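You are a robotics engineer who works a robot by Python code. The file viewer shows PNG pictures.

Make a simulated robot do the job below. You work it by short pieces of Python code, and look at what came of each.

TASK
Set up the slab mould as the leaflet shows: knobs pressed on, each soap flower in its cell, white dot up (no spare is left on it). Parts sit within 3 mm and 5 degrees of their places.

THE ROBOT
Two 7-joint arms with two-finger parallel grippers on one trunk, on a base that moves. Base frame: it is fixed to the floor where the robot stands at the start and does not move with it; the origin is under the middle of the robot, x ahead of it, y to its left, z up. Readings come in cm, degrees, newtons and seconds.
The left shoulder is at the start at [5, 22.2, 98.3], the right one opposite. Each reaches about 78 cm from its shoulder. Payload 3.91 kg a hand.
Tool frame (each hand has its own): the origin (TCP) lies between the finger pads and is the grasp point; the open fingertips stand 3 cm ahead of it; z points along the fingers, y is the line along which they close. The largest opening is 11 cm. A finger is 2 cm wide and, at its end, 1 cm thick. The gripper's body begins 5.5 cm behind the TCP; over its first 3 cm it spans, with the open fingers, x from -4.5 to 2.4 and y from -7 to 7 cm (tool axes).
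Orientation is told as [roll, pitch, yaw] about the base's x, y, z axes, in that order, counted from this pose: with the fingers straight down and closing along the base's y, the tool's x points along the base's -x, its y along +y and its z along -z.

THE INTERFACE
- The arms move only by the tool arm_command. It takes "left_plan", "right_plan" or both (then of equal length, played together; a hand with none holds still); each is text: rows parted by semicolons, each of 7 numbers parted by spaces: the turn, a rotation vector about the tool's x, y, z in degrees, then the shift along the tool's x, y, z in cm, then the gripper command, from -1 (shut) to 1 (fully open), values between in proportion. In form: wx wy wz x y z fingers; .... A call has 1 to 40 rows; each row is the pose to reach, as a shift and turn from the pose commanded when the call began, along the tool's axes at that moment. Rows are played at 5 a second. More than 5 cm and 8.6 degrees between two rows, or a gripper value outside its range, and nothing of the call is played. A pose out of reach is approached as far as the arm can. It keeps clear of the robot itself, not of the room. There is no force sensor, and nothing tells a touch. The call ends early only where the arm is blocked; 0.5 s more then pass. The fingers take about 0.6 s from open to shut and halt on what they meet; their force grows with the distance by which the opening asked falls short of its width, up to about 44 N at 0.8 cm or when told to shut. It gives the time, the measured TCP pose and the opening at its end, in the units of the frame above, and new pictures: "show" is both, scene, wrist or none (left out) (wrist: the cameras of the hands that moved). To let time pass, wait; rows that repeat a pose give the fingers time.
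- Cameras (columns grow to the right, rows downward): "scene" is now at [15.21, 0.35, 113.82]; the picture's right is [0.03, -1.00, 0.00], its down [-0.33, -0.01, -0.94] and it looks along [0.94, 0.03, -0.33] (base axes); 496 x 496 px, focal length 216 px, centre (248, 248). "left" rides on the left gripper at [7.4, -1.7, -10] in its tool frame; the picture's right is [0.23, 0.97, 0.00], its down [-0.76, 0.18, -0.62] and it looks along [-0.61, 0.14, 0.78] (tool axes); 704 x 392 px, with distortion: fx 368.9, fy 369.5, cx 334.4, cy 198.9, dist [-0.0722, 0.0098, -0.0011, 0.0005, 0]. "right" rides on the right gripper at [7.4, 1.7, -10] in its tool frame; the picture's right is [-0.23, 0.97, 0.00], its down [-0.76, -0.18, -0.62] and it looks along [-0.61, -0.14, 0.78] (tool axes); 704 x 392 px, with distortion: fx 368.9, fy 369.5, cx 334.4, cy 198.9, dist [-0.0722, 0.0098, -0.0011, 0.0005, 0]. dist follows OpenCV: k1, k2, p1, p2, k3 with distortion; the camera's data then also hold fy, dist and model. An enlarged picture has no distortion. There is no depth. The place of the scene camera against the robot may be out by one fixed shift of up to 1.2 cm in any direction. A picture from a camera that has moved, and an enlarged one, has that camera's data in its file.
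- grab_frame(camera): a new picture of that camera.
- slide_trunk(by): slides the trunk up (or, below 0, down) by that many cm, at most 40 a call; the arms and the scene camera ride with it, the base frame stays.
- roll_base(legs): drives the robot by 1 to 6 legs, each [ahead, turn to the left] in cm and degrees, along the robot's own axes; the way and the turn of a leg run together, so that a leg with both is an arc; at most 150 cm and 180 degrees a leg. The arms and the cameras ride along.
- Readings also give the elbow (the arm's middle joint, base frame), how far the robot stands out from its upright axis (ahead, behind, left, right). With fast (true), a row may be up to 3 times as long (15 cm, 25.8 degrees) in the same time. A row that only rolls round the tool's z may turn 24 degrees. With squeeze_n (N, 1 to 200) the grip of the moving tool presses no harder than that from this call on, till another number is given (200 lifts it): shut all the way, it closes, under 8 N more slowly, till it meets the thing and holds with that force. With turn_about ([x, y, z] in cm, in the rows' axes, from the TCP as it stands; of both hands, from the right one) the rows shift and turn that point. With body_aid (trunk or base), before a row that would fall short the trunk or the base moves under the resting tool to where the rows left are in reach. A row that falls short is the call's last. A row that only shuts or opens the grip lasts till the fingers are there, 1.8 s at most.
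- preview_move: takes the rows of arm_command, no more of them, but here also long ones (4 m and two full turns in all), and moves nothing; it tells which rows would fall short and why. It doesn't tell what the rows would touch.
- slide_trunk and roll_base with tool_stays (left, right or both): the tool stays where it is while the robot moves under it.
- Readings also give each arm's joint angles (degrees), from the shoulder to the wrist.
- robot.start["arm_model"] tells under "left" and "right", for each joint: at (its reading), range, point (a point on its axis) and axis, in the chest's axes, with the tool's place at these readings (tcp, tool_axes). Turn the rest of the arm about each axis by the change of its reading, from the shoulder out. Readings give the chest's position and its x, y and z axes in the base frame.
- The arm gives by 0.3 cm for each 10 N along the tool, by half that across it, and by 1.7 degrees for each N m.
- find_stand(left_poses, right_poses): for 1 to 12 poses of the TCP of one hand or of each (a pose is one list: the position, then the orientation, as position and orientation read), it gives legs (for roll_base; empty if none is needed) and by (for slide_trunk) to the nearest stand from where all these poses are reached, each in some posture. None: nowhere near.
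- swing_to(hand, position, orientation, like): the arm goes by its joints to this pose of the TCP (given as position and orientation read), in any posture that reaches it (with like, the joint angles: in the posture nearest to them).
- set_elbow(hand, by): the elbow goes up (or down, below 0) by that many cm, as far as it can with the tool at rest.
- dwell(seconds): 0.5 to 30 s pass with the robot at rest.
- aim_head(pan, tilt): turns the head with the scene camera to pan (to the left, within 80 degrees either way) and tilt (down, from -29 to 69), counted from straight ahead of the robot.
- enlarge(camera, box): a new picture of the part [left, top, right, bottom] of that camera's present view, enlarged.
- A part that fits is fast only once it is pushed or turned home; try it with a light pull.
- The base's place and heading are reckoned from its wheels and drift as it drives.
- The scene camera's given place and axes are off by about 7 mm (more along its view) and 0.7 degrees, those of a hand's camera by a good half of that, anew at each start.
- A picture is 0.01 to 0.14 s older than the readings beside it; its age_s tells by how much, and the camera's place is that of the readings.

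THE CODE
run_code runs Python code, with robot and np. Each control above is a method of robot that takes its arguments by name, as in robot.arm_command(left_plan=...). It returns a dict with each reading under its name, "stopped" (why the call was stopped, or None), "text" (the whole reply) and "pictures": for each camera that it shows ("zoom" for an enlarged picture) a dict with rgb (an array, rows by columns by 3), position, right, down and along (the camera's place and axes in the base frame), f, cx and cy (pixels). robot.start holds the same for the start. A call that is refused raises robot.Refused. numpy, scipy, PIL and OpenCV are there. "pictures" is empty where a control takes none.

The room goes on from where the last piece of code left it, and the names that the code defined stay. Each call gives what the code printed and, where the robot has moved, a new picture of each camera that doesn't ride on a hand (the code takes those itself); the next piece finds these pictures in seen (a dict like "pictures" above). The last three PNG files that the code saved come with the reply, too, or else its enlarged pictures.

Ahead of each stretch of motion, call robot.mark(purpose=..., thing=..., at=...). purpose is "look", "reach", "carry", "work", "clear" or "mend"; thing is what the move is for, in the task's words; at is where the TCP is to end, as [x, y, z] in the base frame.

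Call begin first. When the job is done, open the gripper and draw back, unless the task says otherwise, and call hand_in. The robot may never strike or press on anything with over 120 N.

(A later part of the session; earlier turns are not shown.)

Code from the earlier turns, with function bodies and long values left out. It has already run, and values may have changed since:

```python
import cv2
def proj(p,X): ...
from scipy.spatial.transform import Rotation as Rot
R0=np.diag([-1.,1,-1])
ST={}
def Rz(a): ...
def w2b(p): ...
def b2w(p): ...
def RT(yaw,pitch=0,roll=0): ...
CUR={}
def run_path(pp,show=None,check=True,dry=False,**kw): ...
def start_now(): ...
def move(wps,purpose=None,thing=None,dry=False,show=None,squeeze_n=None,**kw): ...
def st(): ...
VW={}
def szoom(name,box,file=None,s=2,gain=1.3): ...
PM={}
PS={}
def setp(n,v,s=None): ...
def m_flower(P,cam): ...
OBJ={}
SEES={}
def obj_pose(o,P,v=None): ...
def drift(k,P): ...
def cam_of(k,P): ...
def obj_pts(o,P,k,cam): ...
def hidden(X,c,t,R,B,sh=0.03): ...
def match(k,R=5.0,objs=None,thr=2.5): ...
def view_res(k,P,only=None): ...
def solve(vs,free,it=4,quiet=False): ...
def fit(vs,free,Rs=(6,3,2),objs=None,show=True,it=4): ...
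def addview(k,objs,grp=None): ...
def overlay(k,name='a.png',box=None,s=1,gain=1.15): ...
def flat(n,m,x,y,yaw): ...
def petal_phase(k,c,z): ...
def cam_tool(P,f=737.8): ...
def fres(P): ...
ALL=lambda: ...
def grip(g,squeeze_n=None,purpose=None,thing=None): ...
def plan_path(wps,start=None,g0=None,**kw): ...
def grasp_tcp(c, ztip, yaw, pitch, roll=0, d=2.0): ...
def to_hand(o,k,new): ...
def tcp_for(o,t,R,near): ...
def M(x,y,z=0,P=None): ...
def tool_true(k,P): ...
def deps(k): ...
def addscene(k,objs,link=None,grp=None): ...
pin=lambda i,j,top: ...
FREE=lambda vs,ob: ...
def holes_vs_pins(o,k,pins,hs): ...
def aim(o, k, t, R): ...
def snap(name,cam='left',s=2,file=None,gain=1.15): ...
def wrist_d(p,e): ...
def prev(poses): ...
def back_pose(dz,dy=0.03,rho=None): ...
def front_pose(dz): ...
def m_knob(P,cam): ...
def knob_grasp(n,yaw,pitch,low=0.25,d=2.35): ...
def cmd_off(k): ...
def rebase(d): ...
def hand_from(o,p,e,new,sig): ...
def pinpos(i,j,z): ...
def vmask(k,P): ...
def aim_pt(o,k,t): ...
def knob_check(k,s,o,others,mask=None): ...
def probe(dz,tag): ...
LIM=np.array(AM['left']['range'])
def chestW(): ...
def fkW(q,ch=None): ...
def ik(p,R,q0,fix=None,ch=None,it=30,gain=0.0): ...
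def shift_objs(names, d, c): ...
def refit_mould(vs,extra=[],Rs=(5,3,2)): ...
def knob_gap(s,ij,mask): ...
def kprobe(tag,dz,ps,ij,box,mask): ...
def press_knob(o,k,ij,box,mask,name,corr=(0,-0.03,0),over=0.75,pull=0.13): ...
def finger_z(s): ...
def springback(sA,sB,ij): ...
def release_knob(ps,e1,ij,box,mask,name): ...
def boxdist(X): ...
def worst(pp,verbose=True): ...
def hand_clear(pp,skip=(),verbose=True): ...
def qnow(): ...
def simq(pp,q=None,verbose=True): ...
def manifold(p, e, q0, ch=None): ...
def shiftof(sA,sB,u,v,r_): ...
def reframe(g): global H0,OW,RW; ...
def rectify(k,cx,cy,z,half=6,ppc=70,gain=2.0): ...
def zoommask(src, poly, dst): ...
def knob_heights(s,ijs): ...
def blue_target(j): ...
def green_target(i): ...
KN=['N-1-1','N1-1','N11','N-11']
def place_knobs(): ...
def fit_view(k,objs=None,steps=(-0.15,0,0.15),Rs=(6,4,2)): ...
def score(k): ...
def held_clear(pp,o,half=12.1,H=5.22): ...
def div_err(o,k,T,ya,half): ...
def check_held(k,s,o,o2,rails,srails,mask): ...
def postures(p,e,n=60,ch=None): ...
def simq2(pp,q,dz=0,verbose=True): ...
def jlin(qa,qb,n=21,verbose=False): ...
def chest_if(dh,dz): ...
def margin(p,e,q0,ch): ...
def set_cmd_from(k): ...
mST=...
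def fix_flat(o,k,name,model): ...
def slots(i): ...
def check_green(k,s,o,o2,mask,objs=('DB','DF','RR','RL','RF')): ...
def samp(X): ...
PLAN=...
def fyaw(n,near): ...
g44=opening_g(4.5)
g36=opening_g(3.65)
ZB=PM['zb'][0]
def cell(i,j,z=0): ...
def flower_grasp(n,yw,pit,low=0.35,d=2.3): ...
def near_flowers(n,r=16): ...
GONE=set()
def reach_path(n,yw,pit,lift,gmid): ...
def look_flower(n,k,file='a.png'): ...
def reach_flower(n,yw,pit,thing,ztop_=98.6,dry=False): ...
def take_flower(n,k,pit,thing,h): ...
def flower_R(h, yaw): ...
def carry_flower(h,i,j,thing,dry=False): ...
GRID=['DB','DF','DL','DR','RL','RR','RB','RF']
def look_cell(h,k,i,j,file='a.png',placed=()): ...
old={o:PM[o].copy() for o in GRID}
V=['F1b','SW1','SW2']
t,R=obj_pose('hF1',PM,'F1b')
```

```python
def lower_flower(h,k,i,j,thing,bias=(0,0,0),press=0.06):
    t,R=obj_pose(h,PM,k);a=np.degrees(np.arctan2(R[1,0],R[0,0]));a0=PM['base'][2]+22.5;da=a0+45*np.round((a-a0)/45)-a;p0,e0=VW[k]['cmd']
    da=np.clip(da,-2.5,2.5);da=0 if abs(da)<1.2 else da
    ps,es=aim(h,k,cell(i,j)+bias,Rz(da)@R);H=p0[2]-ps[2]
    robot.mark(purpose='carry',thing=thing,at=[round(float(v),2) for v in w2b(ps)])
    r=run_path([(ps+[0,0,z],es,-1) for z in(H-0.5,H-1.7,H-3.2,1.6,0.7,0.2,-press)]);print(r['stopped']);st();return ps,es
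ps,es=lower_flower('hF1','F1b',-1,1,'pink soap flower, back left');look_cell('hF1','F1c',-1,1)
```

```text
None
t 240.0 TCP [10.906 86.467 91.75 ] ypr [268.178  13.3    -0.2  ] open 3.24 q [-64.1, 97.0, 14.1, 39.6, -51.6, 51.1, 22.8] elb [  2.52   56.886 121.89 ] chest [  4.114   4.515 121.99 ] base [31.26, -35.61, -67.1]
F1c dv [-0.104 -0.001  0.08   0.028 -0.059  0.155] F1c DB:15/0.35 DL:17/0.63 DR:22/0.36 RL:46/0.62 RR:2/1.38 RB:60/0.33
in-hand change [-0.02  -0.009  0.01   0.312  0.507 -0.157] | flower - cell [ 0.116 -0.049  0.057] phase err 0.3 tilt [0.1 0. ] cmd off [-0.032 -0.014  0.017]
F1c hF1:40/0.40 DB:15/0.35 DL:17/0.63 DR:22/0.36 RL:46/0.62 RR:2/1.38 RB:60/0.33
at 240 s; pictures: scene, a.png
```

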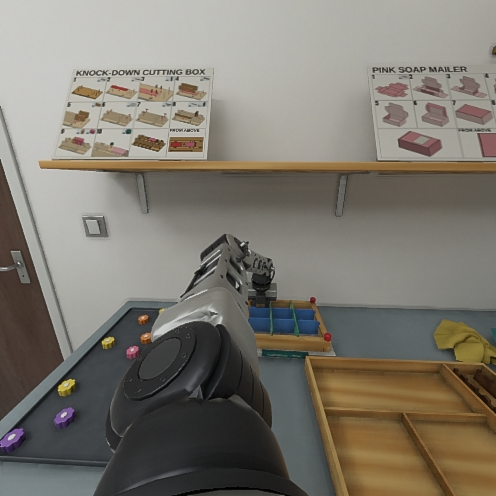

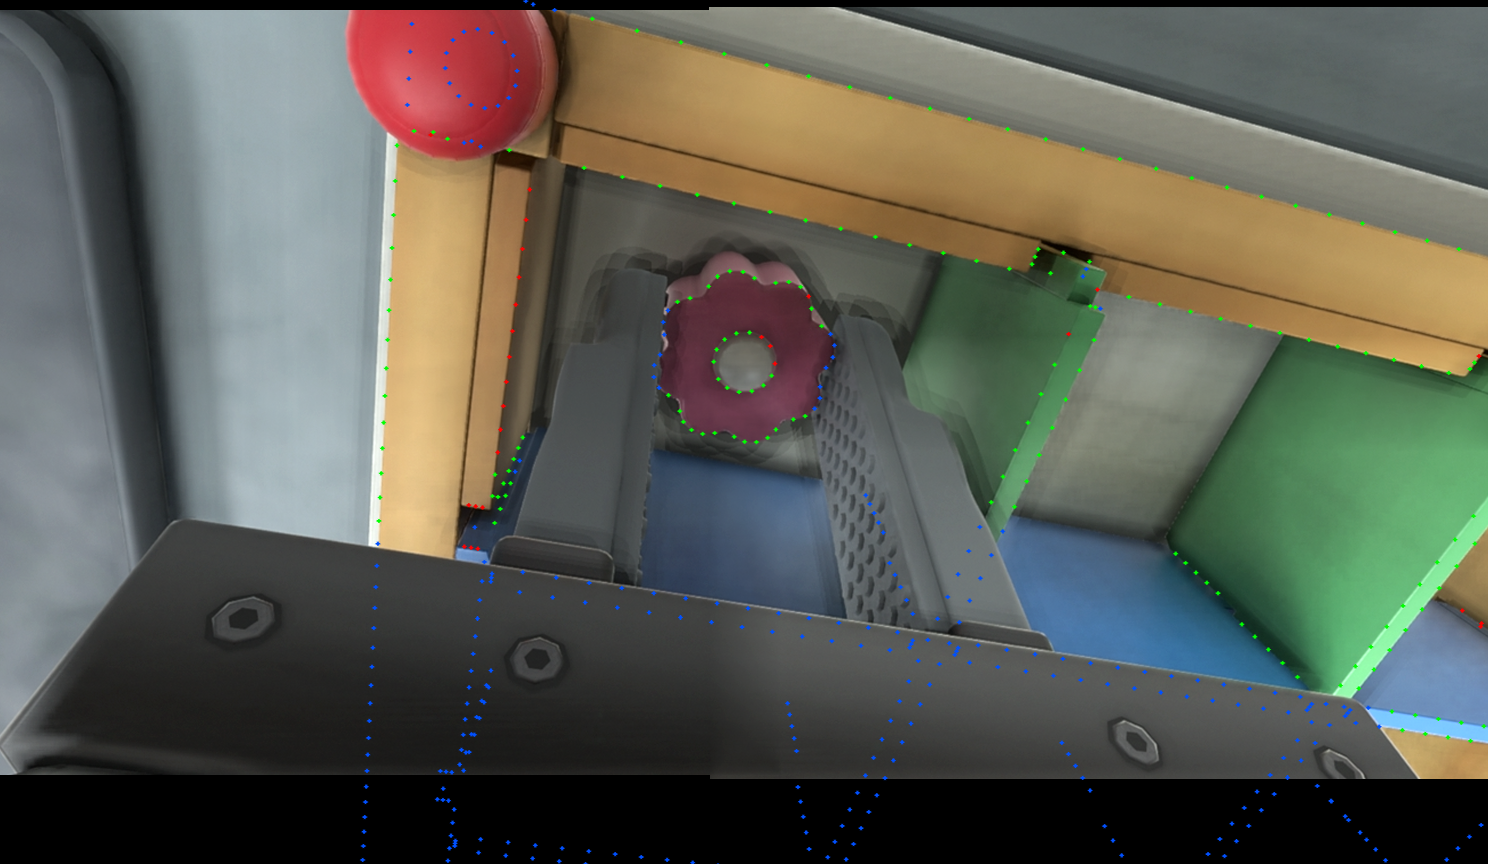

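```python
PLACED=[]
def release_flower(h,k,i,j,name,thing,trim=None,file='a.png'):
    p0,e0=start_now();rows=[]
    if trim is not None: p0=p0+trim;rows=[(p0,e0,-1)];run_path(rows,check=False)
    grip(g36,purpose='clear',thing=thing);st();snap(k);addview(k,GRID+PLACED);PS['dv'+k]=PS['dvB2f']
    c=cam_of(k,PM);t,R=obj_pose(h,PM,k);a=np.radians(np.arange(0,360,15));X=np.concatenate([t+np.c_[1.9*np.cos(a),1.9*np.sin(a),z+0*a]@R.T for z in(0,1.8)]);VW[k]['mask']=[cv2.convexHull(proj(c,X).astype(np.float32))[:,0]]
    fit_view(k);VW[k]['mask']=[];t,R=obj_pose(h,PM,k);OBJ[name]=('F','flat','zb');PS.pop(name,None);setp(name,[t[0],t[1],np.degrees(np.arctan2(R[1,0],R[0,0]))])
    SEES[k]=[name];fit([k],[name],Rs=(6,4,2),show=False);SEES[k]=[name]+GRID+PLACED;PLACED.append(name);CELL[name]=(i,j);report(name);overlay(k,file)
CELL={}
def report(name):
    i,j=CELL[name];d=Rz(PM['base'][2]).T@(np.r_[PM[name][:2],ZB]-cell(i,j));print(name,(i,j),'offset cm',d[:2].round(3),'turn',round((PM[name][2]-PM['base'][2])%45-22.5,1))
release_flower('hF1','F1d',-1,1,'C_pink_BL','pink soap flower, back left',trim=np.array([-0.1,0.04,-0.03]))
```

```text
t 241.5 TCP [10.751 86.456 91.84 ] ypr [268.178  13.3    -0.3  ] open 3.61 q [-63.8, 96.9, 14.0, 39.7, -51.9, 51.2, 22.8] elb [  2.406  56.877 121.93 ] chest [  4.106   4.527 121.99 ] base [31.26, -35.61, -67.1]
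F1d dv [-0.072  0.135  0.011 -0.083  0.015 -0.085] F1d DB:14/0.53 DL:17/0.63 DR:22/0.40 RL:27/0.95 RR:1/2.10 RB:45/0.98
C_pink_BL (-1, 1) offset cm [ 0.047 -0.01 ] turn 0.2
F1d C_pink_BL:47/0.43 DB:14/0.53 DL:17/0.63 DR:22/0.40 RL:27/0.95 RR:1/2.10 RB:45/0.98
at 242 s; pictures: scene, a.png
```

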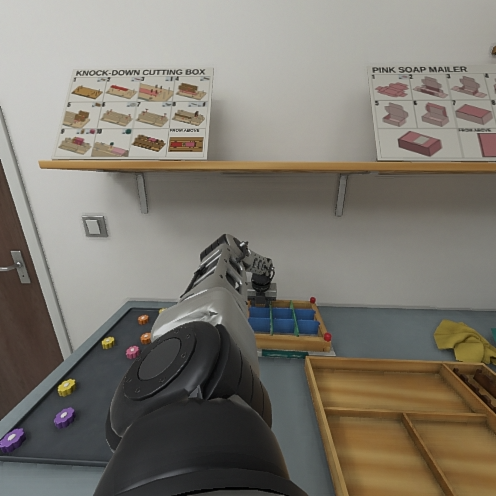

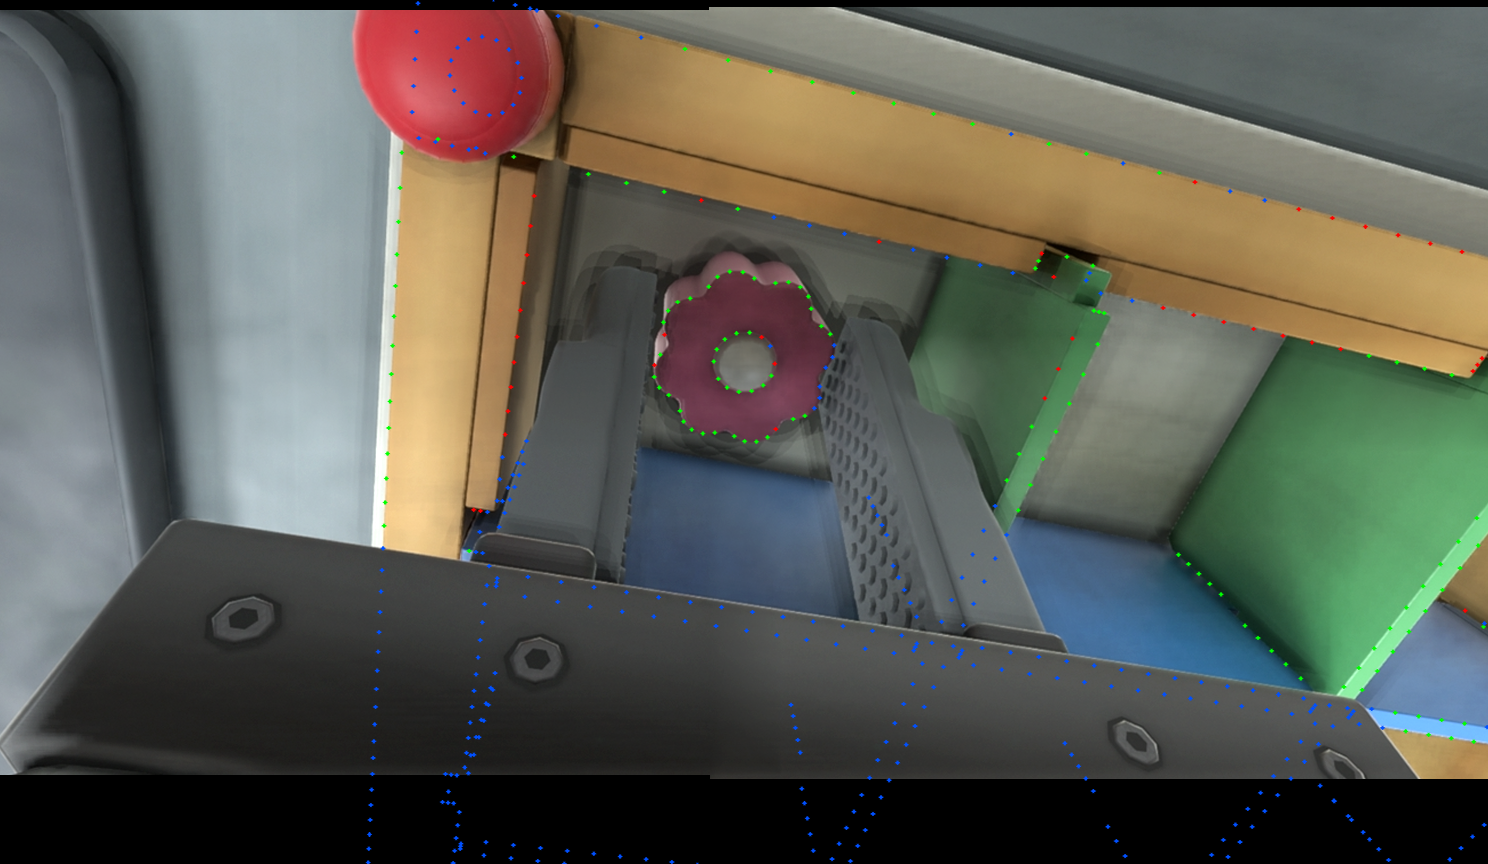

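```python
def fit_view(k,objs=None,Rs=(9,5,3,2)):
    best=None;PS['dv'+k]=(np.zeros(6),np.array([.12,.12,.12,.14,.14,.14]))
    for d0 in [(0,0,0),(-.13,0,.06),(.1,0,.06),(-.05,.13,.06),(-.05,-.13,.06),(-.05,0,-.1),(-.05,0,.17),(-.15,-.15,0),(-.15,.15,0)]:
        PM['dv'+k][:]=list(d0)+[0,0,0];fit([k],['dv'+k],Rs=Rs,objs=objs,show=False,it=2);s,t=score(k)
        if best is None or s>best[0]:best=(s,t,PM['dv'+k].copy())
    PM['dv'+k][:]=best[2];fit([k],['dv'+k],Rs=(3,2),objs=objs,show=False);print(k,'dv',PM['dv'+k])
def remeasure(k,names):
    keep=[o for o in SEES[k] if o not in names];SEES[k]=keep;fit_view(k);SEES[k]=list(names);fit([k],list(names),Rs=(8,5,3,2),show=False);SEES[k]=list(names)+keep
    for n_ in names:report(n_)
remeasure('F1d',['C_pink_BL']);overlay('F1d','a.png')
n='yellow2';yw=fyaw(n,310);pit=15;reach_flower(n,yw,pit,'',dry=True)
p0,e0=start_now();o=simq(plan_path([(np.r_[p0[:2],98.6],e0,0),([0,83,99],e0,0)],start=(p0,e0),vmax=1.5))
```

```text
F1d dv [-0.073  0.082  0.006 -0.001 -0.011  0.122]
C_pink_BL (-1, 1) offset cm [ 0.047 -0.059] turn 0.3
F1d C_pink_BL:47/0.41 DB:14/0.31 DL:16/0.51 DR:22/0.42 RL:31/0.49 RR:2/1.11 RB:60/0.32
rows 4 14 sim end q [ -62.   35.  104.   44. -132.   78.   12.] elbow min 109.1 err 0.02
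hand body clearance (3.6, 'wall', 0)
every row is in reach
[10.7 86.6 92.6] [-59.  96.  13.  40. -55.  53.  23.] elb [  2.   57.  122.1] 0.0
[10.7 86.6 94. ] [-45.  93.  10.  42. -68.  57.  26.] elb [  0.5  56.9 121.8] 0.01
[10.7 86.6 95.4] [-31.  86.  16.  43. -87.  66.  29.] elb [ -1.1  56.6 119.9] 0.0
[10.6 86.5 96.9] [-33.  84.  28.  45. -96.  71.  29.] elb [ -1.9  56.4 119.1] 0.01
[ 9.8 86.2 98.1] [ -35.   80.   39.   48. -105.   76.   29.] elb [ -2.9  56.  118. ] 0.02
[ 8.5 85.8 98.6] [ -37.   77.   48.   51. -111.   80.   28.] elb [ -4.   55.5 116.9] 0.01
[ 7.1 85.4 98.7] [ -39.   74.   54.   54. -115.   82.   27.] elb [ -5.2  55.  116. ] 0.0
[ 5.8 84.9 98.8] [ -40.   71.   59.   56. -117.   84.   26.] elb [ -6.2  54.4 115.2] 0.0
[ 4.4 84.5 98.8] [ -42.   68.   63.   58. -119.   85.   25.] elb [ -7.2  53.8 114.5] 0.0
[ 3.  84.  98.9] [ -43.   66.   67.   60. -121.   87.   24.] elb [ -8.1  53.2 113.9] 0.0
[ 1.6 83.5 98.9] [ -45.   64.   70.   62. -122.   88.   23.] elb [ -9.   52.6 113.5] 0.0
[ 0.5 83.2 99. ] [ -46.   62.   72.   63. -122.   88.   22.] elb [ -9.6  52.2 113.1] 0.0
[ 0. 83. 99.] [ -46.   62.   73.   64. -123.   89.   21.] elb [ -9.9  51.9 113. ] 0.01
at 242 s; pictures: scene, a.png
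```

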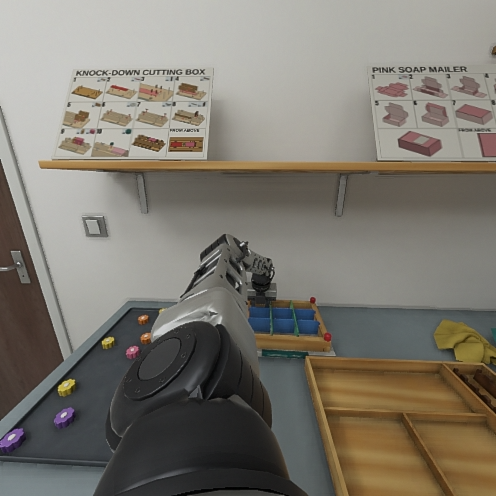

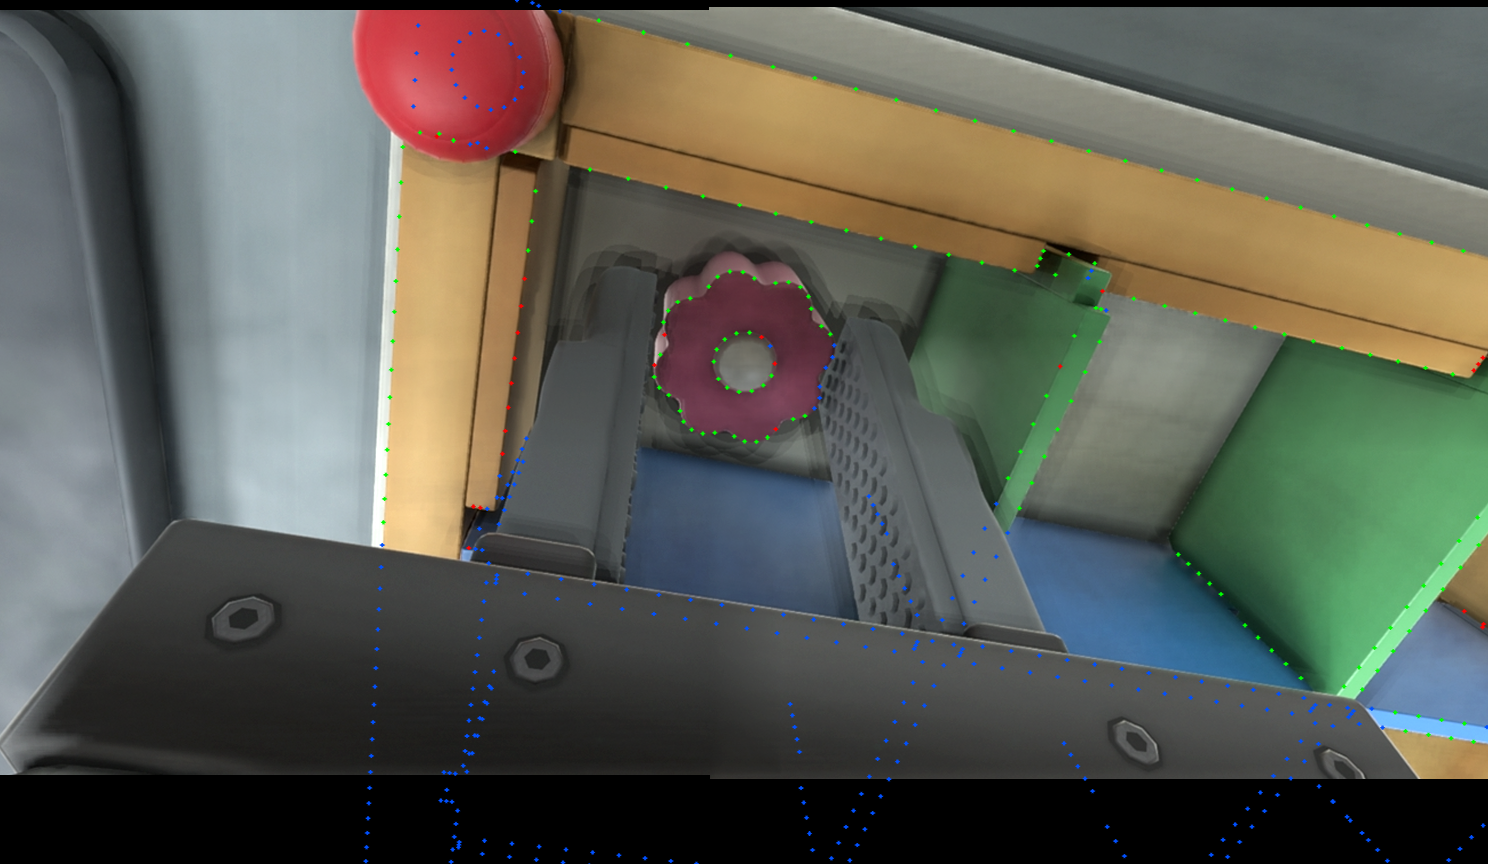

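```python
def reach_flower(n,yw,pit,thing,ztop_=98.6,dry=False,vl=2.0):
    p0,e0=start_now();g0=CUR['g'];e=np.array([yw,pit,0.]);pre=flower_grasp(n,yw,pit)+[0,0,3.3];top=np.r_[p0[:2],ztop_]
    a=plan_path([(top,e0,g0)],start=(p0,e0),vmax=vl)
    f=min(0.75,(top[0]+0.5)/(top[0]-pre[0]));mid=top+(pre-top)*f;mid[2]=ztop_+0.4
    b=plan_path([(mid,e0+(e-e0)*f,g44),(pre,e,g44)],start=(top,e0),g0=g0,blend=4);b=[(p,e_,g0 if i==0 else g44) for i,(p,e_,g) in enumerate(b)]
    pp=a+b;o=simq(pp,verbose=False);print('rows',len(a),len(b),'sim end q',o[-1][0].round(),'elbow min',round(min(x[1][2] for x in o),1),'err',round(max(x[2] for x in o),2));hand_clear(pp[len(a):],skip=('tray',))
    d=run_path(pp+[(flower_grasp(n,yw,pit),e,g44)],dry=True);print(d)
    if dry or 'every row' not in d: return None
    robot.mark(purpose='reach',thing=thing,at=[round(float(v),2) for v in w2b(pre)]);r=run_path(pp);print(r['stopped']);st();return r
r=reach_flower(n,yw,pit,'yellow soap flower, back middle');look_flower(n,'F2a')
```

```text
rows 5 14 sim end q [ -61.   35.  105.   44. -132.   79.   12.] elbow min 108.9 err 0.02
hand body clearance (3.6, 'wall', 0)
every row is in reach
None
t 245.8 TCP [-37.569  69.95   93.46 ] ypr [309.578  15.1    -0.1  ] open 4.54 q [-61.4, 35.4, 104.9, 43.9, -132.3, 78.8, 12.5] elb [-19.825  41.033 111.12 ] chest [  4.115   4.525 122.   ] base [31.26, -35.61, -67.1]
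F2a dv [-0.059 -0.036 -0.02  -0.091 -0.034  0.164]
yellow2 [-38.004  70.441  16.805] moved [ 0.     0.001 -0.178] cmd off [ 0.006 -0.078  0.046]
F2a yellow2:54/0.41 orange1:22/0.21 pink2:6/0.28 orange3:53/0.30
at 246 s; pictures: scene, a.png
```

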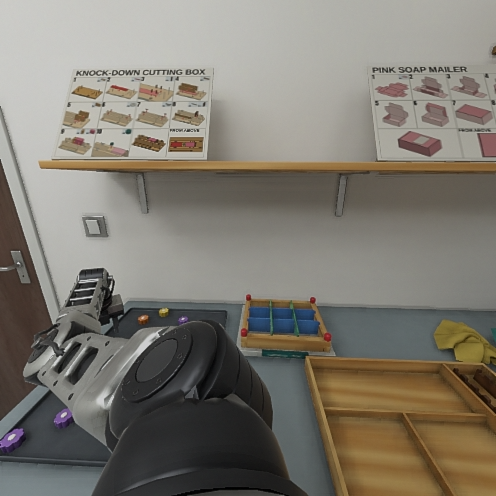

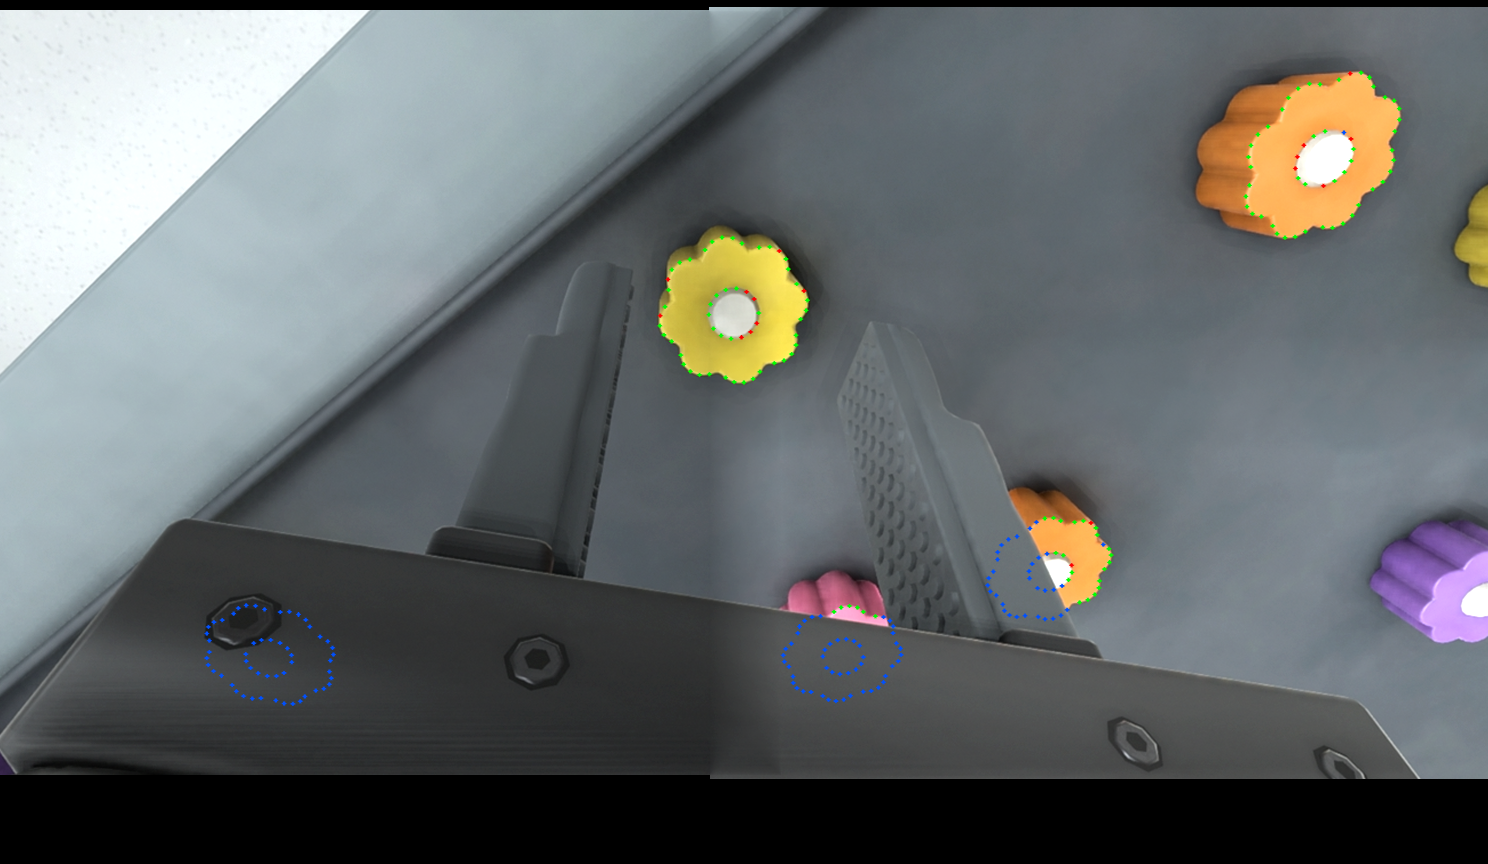

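```python
th='yellow soap flower, back middle'
take_flower('yellow2','F2a',15,th,'hF2')
r=carry_flower('hF2',0,1,th)
if r: look_cell('hF2','F2b',0,1,placed=PLACED)
```

```text
t 247.8 TCP [-37.596  69.914  90.06 ] ypr [309.078  15.1    -0.3  ] open 3.24 q [-58.7, 36.2, 101.9, 39.2, -132.4, 73.8, 10.5] elb [-19.071  41.747 110.27 ] chest [  4.106   4.527 122.   ] base [31.26, -35.61, -67.1]
hF2 [  0.339   0.     -3.564 -13.904  -5.684  68.194]
hover [18.526 86.251 97.908] [268.146  15.      0.   ] d 56.1
rows 17 sim end q [-56. 103.  17.  42. -63.  58.  34.] elbow min 108.8 err 0.01
hand body clearance (3.4, 'wall', 16)
flower bottom over mould >= 94.38
every row is in reach
None
t 251.9 TCP [18.51  86.161 97.99 ] ypr [268.178  15.1    -0.1  ] open 3.24 q [-54.3, 102.7, 17.1, 42.6, -64.6, 58.7, 34.5] elb [  4.747  56.937 124.19 ] chest [  4.128   4.431 121.83 ] base [31.25, -35.61, -67.1]
F2b dv [-0.051  0.114  0.12   0.05  -0.053  0.151]
in-hand change [-0.022 -0.008  0.056 -0.359 -0.443  0.358] | flower - cell [-0.034 -0.028  6.28 ] phase err 0.4 tilt [-0.3  0.3] cmd off [-0.024 -0.046  0.098]
F2b hF2:38/0.28 DB:75/0.58 DL:24/0.37 DR:25/0.41 RL:63/0.41 RR:54/0.22 RB:94/0.33 C_pink_BL:52/0.91
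at 252 s; pictures: scene, a.png
```

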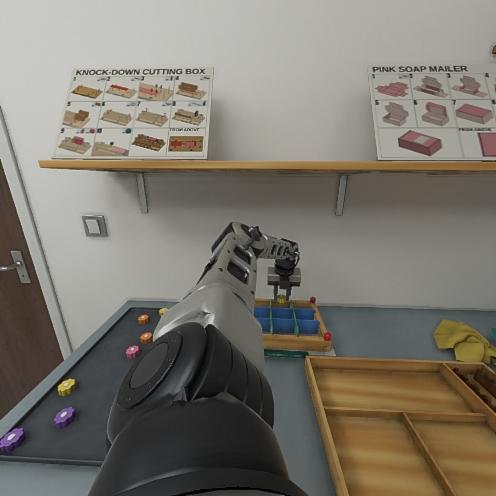

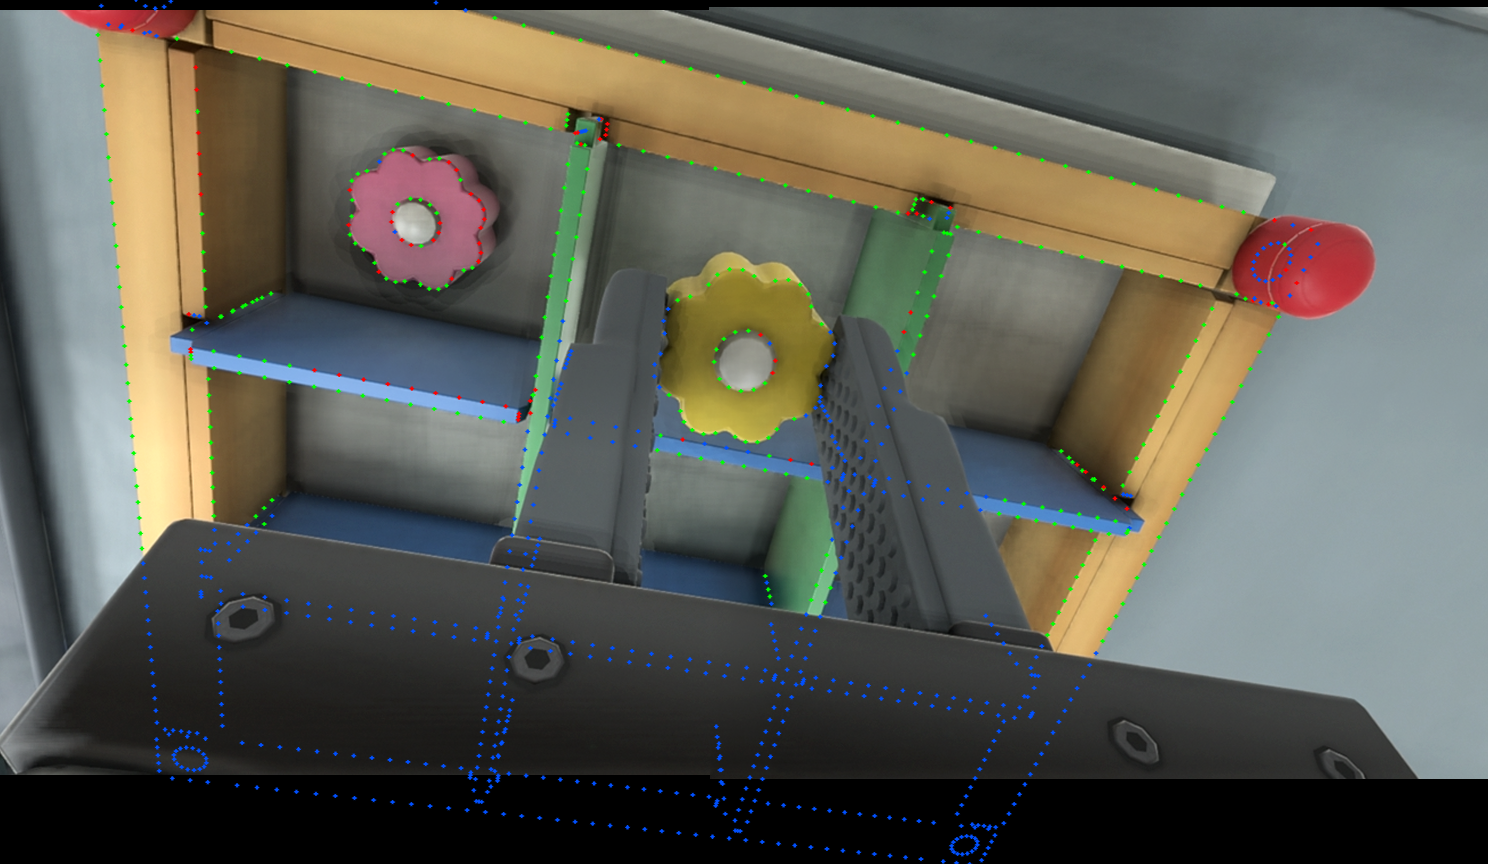

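```python
def lower_flower(h,k,i,j,thing,bias=(0,0,0),press=0.08,gain=0.55,dry=False):
    t,R=obj_pose(h,PM,k);a=np.degrees(np.arctan2(R[1,0],R[0,0]));a0=PM['base'][2]+22.5;da=a0+45*np.round((a-a0)/45)-a;p0,e0=VW[k]['cmd']
    da=np.clip(da,-2.5,2.5);da=0 if abs(da)<1.2 else da
    ps,es=aim(h,k,cell(i,j)+bias,Rz(da)@R);H=p0[2]-ps[2];ps[:2]=p0[:2]+gain*(ps[:2]-p0[:2])
    pp=[(ps+[0,0,z],es,-1) for z in(H-0.5,H-1.7,H-3.2,1.6,0.7,0.2,-press)];o=simq(pp,verbose=False);print('sim',o[-1][0].round(),round(max(x[2] for x in o),2))
    if dry:return
    robot.mark(purpose='carry',thing=thing,at=[round(float(v),2) for v in w2b(ps)])
    r=run_path(pp);print(r['stopped']);st();return ps,es
ps,es=lower_flower('hF2','F2b',0,1,th);look_cell('hF2','F2c',0,1,placed=PLACED)
```

```text
sim [-66. 107.   7.  43. -41.  45.  34.] 10.54
PREVIEW: left hand would fall short: row 4, 5, 6, 7 (row 4: joint 1 at its end (1 is at the shoulder); short by 0.8 cm and 0.0 degrees; another posture of the arm reaches the last pose; with body_aid the robot looks for a place from which the rows are in reach)
Traceback (most recent call last):
  File "code186", line 10, in <module>
    ps,es=lower_flower('hF2','F2b',0,1,th);look_cell('hF2','F2c',0,1,placed=PLACED)
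          ~~~~~~~~~~~~^^^^^^^^^^^^^^^^^^^^
  File "code186", line 9, in lower_flower
    r=run_path(pp);print(r['stopped']);st();return ps,es
  File "code32", line 46, in run_path
    if r is None: raise RuntimeError('not in reach')
                  ^^^^^^^^^^^^^^^^^^^^^^^^^^^^^^^^^^
RuntimeError: not in reach
at 252 s; pictures: scene
```

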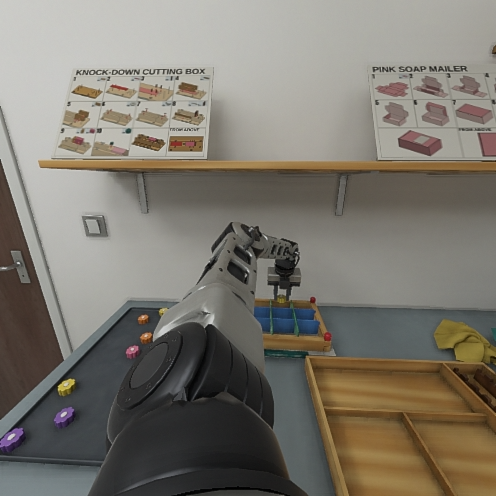

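```python
import inspect
print(ST.keys());print(qnow(),chestW())
for j in robot.start['arm_model']['left'] if isinstance(robot.start['arm_model']['left'],list) else [robot.start['arm_model']['left']]: print(j)
```

```text
dict_keys(['clock', 'left_position', 'left_orientation', 'left_opening', 'left_joint angles', 'left_elbow', 'right_position', 'right_orientation', 'right_opening', 'right_joint angles', 'right_elbow', 'trunk travel left (down, up)', 'robot x, y, heading', 'stands out', 'chest position', 'chest axes', 'head pan, tilt', 'right hand out of reach, approached as far as the arm can', "right joints allow a turn about the tool's z of", "left joints allow a turn about the tool's z of", 'stopped in leg 3', 'stopped in leg 2', 'taken'])
[-54.3 102.7  17.1  42.6 -64.6  58.7  34.5] (array([  4.128,   4.431, 121.83 ]), array([[ 0.977, -0.213,  0.   ],
       [ 0.213,  0.977,  0.   ],
       [ 0.   ,  0.   ,  1.   ]]))
{'at': [117.97, 25.89, -76.19, 87.8, -63.38, 115.16, -108.8], 'range': [[-66.0, 170.0], [-23.0, 147.0], [-147.0, 147.0], [2.0, 144.0], [-164.0, 164.0], [-115.0, 115.0], [-172.0, 172.0]], 'point': [[5.0, 15.78, 0.0], [5.0, 22.22, 0.0], [12.09, 26.12, 3.77], [29.17, 33.47, 13.38], [33.44, 26.52, 18.11], [39.17, 9.76, 26.45], [39.18, 9.75, 20.95]], 'axis': [[0.0, -1.0, 0.0], [-0.469, 0.0, 0.8832], [-0.7945, -0.4367, -0.4219], [0.5475, -0.2148, -0.8088], [-0.2929, 0.8562, -0.4256], [0.9461, 0.3239, 0.0004], [-0.0006, 0.0003, 1.0]], 'slides': [False, False, False, False, False, False, False], 'tcp': [39.19, 9.75, 7.45], 'tool_axes': [[-1.0, -0.0017, -0.0006], [-0.0017, 1.0, -0.0003], [0.0006, -0.0003, -1.0]]}
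at 252 s; pictures: none, as the robot has not moved
```

```python
print(PLAN if 'PLAN' in globals() else None)
def cell_tcp(i,j,pit,z=0): 
    c=cell(i,j);return grasp_tcp(c[:2],ZB+0.35+np.sin(np.radians(pit))+z,268.1,pit,d=2.3)
print(cell_tcp(0,1,15,6.28),start_now())
def seqsim(dz,plan,verbose=True,first=(0,1,15),q=None):
    c,Rc=chestW();ch=(c+[0,0,dz],Rc)
    q=qnow() if q is None else q
    i,j,pit=first
    p=cell_tcp(i,j,pit);e=np.array([268.1,pit,0.])
    p0=start_now()[0]+[0,0,max(dz,-6.2)]
    def run(pp,q,name):
        o=simq2(pp,q,dz,verbose=False);m=min(np.minimum(x[0]-LIM[:,0],LIM[:,1]-x[0]).min() for x in o)
        jump=max(np.abs(a[0]-b[0]).max() for a,b in zip(o[:-1],o[1:])) if len(o)>1 else 0
        if verbose:print('  ',name,'end',o[-1][0].round(),'margin',round(m),'elb min',round(min(x[1][2] for x in o),1),'err',round(max(x[2] for x in o),2),'maxstep',round(jump))
        return o[-1][0]
    q=run([(p0+(p-p0)*s,e,-1) for s in np.linspace(0,1,6)],q,'down')
    for n,i,j,near,pit in plan:
        yw=fyaw(n,near);e1=np.array([yw,pit,0.]);pg=flower_grasp(n,yw,pit);pre=pg+[0,0,3.3];top=np.r_[p[:2],98.6]
        a=plan_path([(top,e,0)],start=(p,e),vmax=2,g0=0);f=min(0.75,(top[0]+0.5)/(top[0]-pre[0]));mid=top+(pre-top)*f;mid[2]=99
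        b=plan_path([(mid,e+(e1-e)*f,0),(pre,e1,0)],start=(top,e),g0=0,blend=4)
        q=run(a+b+[(pg,e1,0)],q,'reach '+n)
        et=np.array([268.1,pit,0.]);pt=cell_tcp(i,j,pit,6.12);zc=max(pt[2]+1,99.6);f=min(0.7,(0.5-pg[0])/(pt[0]-pg[0]));mid=pg+(pt-pg)*f;mid[2]=zc
        W_=[(pg+[0,0,4.5],e1,-1),(mid,e1+(et-e1)*min(1,f*1.15),-1),(np.r_[(pt+(mid-pt)*0.12)[:2],zc],et,-1),(pt,et,-1)]
        pp=plan_path(W_,start=(pg,e1),blend=2.5,g0=-1);p=cell_tcp(i,j,pit);e=et
        q=run(pp+[(pt+(p-pt)*s,et,-1) for s in np.linspace(0,1,6)],q,f'carry {i},{j}')
    return q
REST=[('purple3',1,1,276,18),('orange1',-1,0,314,10),('purple2',0,0,335,10),('pink2',1,0,298,10),('yellow1',-1,-1,352,10),('pink3',0,-1,267,10),('orange2',1,-1,309,10)]
for dz in(-5,-7.4,-10):
    print(dz);seqsim(dz,REST)
```

```text
[('pink1', -1, 1, 357, 13), ('yellow2', 0, 1, 310, 15), ('purple3', 1, 1, 292, 21), ('orange1', -1, 0, 314, 10), ('purple2', 0, 0, 335, 10), ('pink2', 1, 0, 298, 10), ('yellow1', -1, -1, 352, 10), ('pink3', 0, -1, 267, 10), ('orange2', 1, -1, 309, 10)]
[18.526 86.251 98.045] (array([18.526, 86.251, 97.908]), array([268.146,  15.   ,   0.   ]))
-5
   down end [-61. 104.  19.  41. -60.  57.  33.] margin 5 elb min 118.9 err 0.02 maxstep 1
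   reach purple3 end [  69.  121. -119.   54.  -51.   43.    4.] margin 9 elb min 119.2 err 17.66 maxstep 66
   carry 1,1 end [  53.   62.  -17.   30. -142.   78.   33.] margin 20 elb min 109.6 err 0.01 maxstep 36
   reach orange1 end [ -41.   40.  109.   62. -156.  100.   25.] margin 2 elb min 101.1 err 0.02 maxstep 33
   carry -1,0 end [ -21.   63.   51.   69. -130.   95.   33.] margin 1 elb min 101.6 err 0.02 maxstep 8
   reach purple2 end [ -55.   -7.  109.  103. -130.  102.   46.] margin 1 elb min 100.4 err 0.01 maxstep 14
   carry 0,0 end [-57.  86.  47.  64. -95.  73.  48.] margin 0 elb min 101.3 err 0.01 maxstep 9
   reach pink2 end [ -59.   24.   99.   77. -127.   94.   20.] margin 4 elb min 103.4 err 0.01 maxstep 8
   carry 1,0 end [-65. 105.  36.  53. -74.  64.  49.] margin 1 elb min 104.3 err 0.02 maxstep 10
   reach yellow1 end [ -62.   10.  105.   78. -130.   97.   59.] margin 1 elb min 103.7 err 0.02 maxstep 17
   carry -1,-1 end [ -56.   61.   64.   90. -113.   88.   50.] margin 1 elb min 104.6 err 0.0 maxstep 7
   reach pink3 end [ -60.   -1.   86.  130. -120.   96.   20.] margin 3 elb min 102.0 err 0.01 maxstep 9
   carry 0,-1 end [ -58.   75.   56.   86. -106.   81.   60.] margin 3 elb min 102.9 err 0.0 maxstep 9
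   reach orange2 end [ -58.   36.   85.   83. -125.   94.   54.] margin 5 elb min 104.6 err 0.01 maxstep 6
   carry 1,-1 end [-64.  93.  50.  77. -95.  72.  67.] margin 2 elb min 105.4 err 0.0 maxstep 7
-7.4
   down end [-52. 103.  17.  42. -66.  61.  34.] margin 14 elb min 117.3 err 0.01 maxstep 0
   reach purple3 end [ -62.   49.   88.   56. -118.   78.    8.] margin 0 elb min 106.1 err 15.06 maxstep 76
   carry 1,1 end [-66. 121.   0.  36. -32.  52.  33.] margin 0 elb min 107.1 err 0.33 maxstep 23
   reach orange1 end [  51.  128. -127.   63.  -29.   45.   27.] margin 0 elb min 118.9 err 0.09 maxstep 15
   carry -1,0 end [  2. 114. -55.  70. -48.  48.  32.] margin 14 elb min 124.9 err 0.02 maxstep 8
   reach purple2 end [  35.  147. -147.  105.   -3.   18.   11.] margin 0 elb min 125.5 err 1.44 maxstep 33
   carry 0,0 end [-61. 140. -56.  65.  41.  49.  -8.] margin 0 elb min 124.0 err 2.54 maxstep 30
   reach pink2 end [   9.  114. -140.   78.   57.   46.  -47.] margin 3 elb min 124.6 err 0.02 maxstep 9
   carry 1,0 end [-65. 141. -44.  54.  28.  52.  10.] margin 0 elb min 122.6 err 0.02 maxstep 12
   reach yellow1 end [  50.  145. -147.   79.  -19.   35.   41.] margin 0 elb min 123.3 err 0.02 maxstep 21
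   carry -1,-1 end [-28. 135. -61.  91.  10.  29.  -2.] margin 0 elb min 129.8 err 0.02 maxstep 18
   reach pink3 end [  50.  132. -147.  144.  164.  100. -172.] margin 0 elb min 102.3 err 38.49 maxstep 268
   carry 0,-1 end [-35. 137. -47.  86.  -1.  31.  17.] margin 0 elb min 124.0 err 6.38 maxstep 75
   reach orange2 end [   6.  124. -106.   84.    8.   31.   12.] margin 3 elb min 129.3 err 0.02 maxstep 6
   carry 1,-1 end [-46. 142. -37.  77.   2.  37.  24.] margin 0 elb min 129.0 err 0.0 maxstep 7
-10
   down end [-43. 102.  15.  43. -71.  65.  35.] margin 22 elb min 115.4 err 0.01 maxstep 0
   reach purple3 end [  61.  125. -109.   57.  -51.   48.    5.] margin 20 elb min 115.7 err 0.01 maxstep 39
   carry 1,1 end [-65. 116.  17.  34. -51.  60.  36.] margin 1 elb min 115.9 err 0.01 maxstep 22
   reach orange1 end [  63.  137. -115.   64.  -56.   56.   39.] margin 3 elb min 116.4 err 0.02 maxstep 25
   carry -1,0 end [ 28. 110. -61.  70. -67.  61.  39.] margin 8 elb min 120.0 err 0.02 maxstep 7
   reach purple2 end [  28.  147. -147.  108. -164.  -20.  172.] margin 0 elb min 102.3 err 23.29 maxstep 143
   carry 0,0 end [ -62.  143.  -62.   65. -132.  -54.  170.] margin 0 elb min 121.4 err 2.84 maxstep 26
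   reach pink2 end [   4.  116. -138.   79. -123.  -49.  134.] margin 0 elb min 122.4 err 0.02 maxstep 9
   carry 1,0 end [ -66.  147.  -59.   60. -127.  -56.  172.] margin 0 elb min 120.7 err 2.51 maxstep 15
   reach yellow1 end [ -55.   86. -122.   80.  -86.  -77.  166.] margin 0 elb min 110.5 err 3.22 maxstep 26
   carry -1,-1 end [ -45.  146.  -68.   91. -132.  -41.  152.] margin 0 elb min 110.7 err 3.01 maxstep 25
   reach pink3 end [  16.  147. -114.  131.  164.   -4.  161.] margin 0 elb min 128.3 err 7.08 maxstep 328
   carry 0,-1 end [ -1. 125. -60.  86. 164. -34. 172.] margin 0 elb min 127.5 err 26.92 maxstep 46
   reach orange2 end [  45.  139. -118.   84.  164.  -33.  172.] margin 0 elb min 126.1 err 10.45 maxstep 7
   carry 1,-1 end [-15. 121. -42.  77. 164. -38. 172.] margin 0 elb min 125.2 err 12.62 maxstep 9
at 252 s; pictures: none, as the robot has not moved
```

```python
def reach_pp(p,e,n,near,pit,zt_=98.6,zm=99.0):
    yw=fyaw(n,near);e1=np.array([yw,pit,0.]);pg=flower_grasp(n,yw,pit);pre=pg+[0,0,3.3];top=np.r_[p[:2],zt_]
    a=plan_path([(top,e,0)],start=(p,e),vmax=2,g0=0) if top[2]>p[2]+0.05 else [];f=min(0.75,(top[0]+0.5)/(top[0]-pre[0]));mid=top+(pre-top)*f;mid[2]=zm
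    b=plan_path([(mid,e+(e1-e)*f,0),(pre,e1,0)],start=(top,e),g0=0,blend=4)
    return a+b,pg,e1
def carry_pp(pg,e1,i,j,pit):
    et=np.array([268.1,pit,0.]);pt=cell_tcp(i,j,pit,6.12);zc=max(pt[2]+1,99.6);f=min(0.7,(0.5-pg[0])/(pt[0]-pg[0]));mid=pg+(pt-pg)*f;mid[2]=zc
    W_=[(pg+[0,0,4.5],e1,-1),(mid,e1+(et-e1)*min(1,f*1.15),-1),(np.r_[(pt+(mid-pt)*0.12)[:2],zc],et,-1),(pt,et,-1)]
    pp=plan_path(W_,start=(pg,e1),blend=2.5,g0=-1);p=cell_tcp(i,j,pit)
    return pp+[(pt+(p-pt)*s,et,-1) for s in np.linspace(0,1,6)],p,et
def runsim(pp,q,dz,name,verbose=True):
    o=simq2(pp,q,dz,verbose=False);m=min(np.minimum(x[0]-LIM[:,0],LIM[:,1]-x[0]).min() for x in o)
    jump=max(np.abs(a[0]-b[0]).max() for a,b in zip(o[:-1],o[1:])) if len(o)>1 else 0
    if verbose:print('  ',name,'end',o[-1][0].round(),'margin',round(m),'elb min',round(min(x[1][2] for x in o),1),'err',round(max(x[2] for x in o),2),'maxstep',round(jump))
    return o[-1][0]
p0,e0=start_now()
print('elbow',b2w(ST['left_elbow']))
for dz in(2.2,0,-2):
  for pit in(18,21):
    pp,pg,e1=reach_pp(p0+[0,0,min(dz,0)],e0,'purple3',276,pit);print(dz,pit);q=runsim(pp,qnow(),dz,'reach')
pp,pg,e1=reach_pp(p0,e0,'purple3',276,21);simq(pp);
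er,mf=manifold(pp[-1][0],e1,np.array([-50,45,85,50,-120,80,8.]))
for q,E in mf:print(q.round(),E.round(1))
```

```text
elbow [  4.747  56.937 124.19 ]
2.2 18
   reach end [ -58.   49.   77.   50. -115.   68.    7.] margin 2 elb min 114.2 err 0.02 maxstep 28
2.2 21
   reach end [ -58.   46.   78.   55. -118.   66.    9.] margin 2 elb min 113.4 err 0.01 maxstep 28
0 18
   reach end [ -65.   50.   78.   53. -110.   68.    9.] margin 0 elb min 113.9 err 0.01 maxstep 47
0 21
   reach end [ -65.   47.   78.   57. -112.   66.   11.] margin 0 elb min 113.5 err 0.01 maxstep 48
-2 18
   reach end [ -45.   49.   94.   54. -138.   84.    1.] margin 13 elb min 106.9 err 0.02 maxstep 35
-2 21
   reach end [ -44.   46.   93.   59. -138.   82.    2.] margin 13 elb min 106.1 err 0.02 maxstep 36
[18.5 86.3 98.3] [-55. 103.  18.  42. -64.  59.  34.] elb [  5.1  56.9 124.5] 0.01
[18.5 86.3 98.6] [-54. 103.  17.  42. -64.  60.  34.] elb [  5.   56.9 124.6] 0.0
[16.4 86.  98.6] [-38.  97.  11.  47. -77.  62.  37.] elb [  1.9  56.9 123.7] 0.0
[12.7 85.5 98.7] [-66.  84.  59.  54. -98.  70.  38.] elb [ -2.8  56.1 120.4] 0.0
[ 8.9 85.1 98.8] [ -64.   77.   64.   59. -105.   73.   37.] elb [ -6.1  55.  118.8] 0.01
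[ 5.  84.6 98.9] [ -64.   70.   69.   63. -109.   75.   35.] elb [ -8.8  53.7 117.6] 0.01
[ 1.2 84.1 98.9] [ -65.   65.   73.   66. -111.   76.   33.] elb [-11.1  52.3 116.8] 0.0
[-2.6 83.6 98.2] [ -66.   60.   76.   67. -113.   75.   29.] elb [-13.   50.8 115.9] 0.0
[-6.2 83.2 97.1] [ -66.   56.   76.   66. -113.   74.   26.] elb [-14.5  49.4 115.1] 0.0
[-9.9 82.7 95.9] [ -66.   52.   77.   65. -113.   71.   22.] elb [-15.7  48.2 114.6] 0.0
[-13.5  82.3  94.7] [ -66.   49.   77.   62. -113.   69.   18.] elb [-16.5  47.1 114. ] 0.0
[-16.2  81.9  93.8] [ -65.   48.   78.   59. -112.   67.   14.] elb [-17.   46.5 113.7] 0.0
[-17.6  81.7  93.4] [ -65.   47.   78.   57. -112.   66.   11.] elb [-17.1  46.2 113.5] 0.0
[ -63.   47.   79.   57. -114.   67.   11.] [-17.   46.2 113. ]
[ -60.   46.   81.   57. -118.   69.   10.] [-16.6  46.1 112. ]
[ -57.   46.   83.   57. -121.   71.    9.] [-16.1  46.1 111.1]
[ -53.   46.   85.   57. -125.   73.    7.] [-15.6  46.2 110.2]
[ -50.   46.   87.   57. -129.   75.    6.] [-15.   46.2 109.3]
[ -47.   46.   89.   57. -133.   77.    4.] [-14.3  46.3 108.5]
[ -44.   46.   91.   57. -137.   79.    2.] [-13.6  46.5 107.8]
[ -40.   46.   93.   57. -141.   80.    1.] [-12.8  46.7 107.1]
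[ -37.   46.   95.   57. -145.   82.   -1.] [-12.   46.9 106.5]
[ -34.   46.   96.   57. -149.   83.   -3.] [-11.2  47.2 105.9]
[ -30.   46.   98.   57. -153.   84.   -5.] [-10.3  47.4 105.5]
[ -27.   47.  100.   57. -157.   85.   -8.] [ -9.4  47.8 105.1]
[ -24.   47.  102.   57. -161.   86.  -10.] [ -8.5  48.1 104.8]
at 252 s; pictures: none, as the robot has not moved
```

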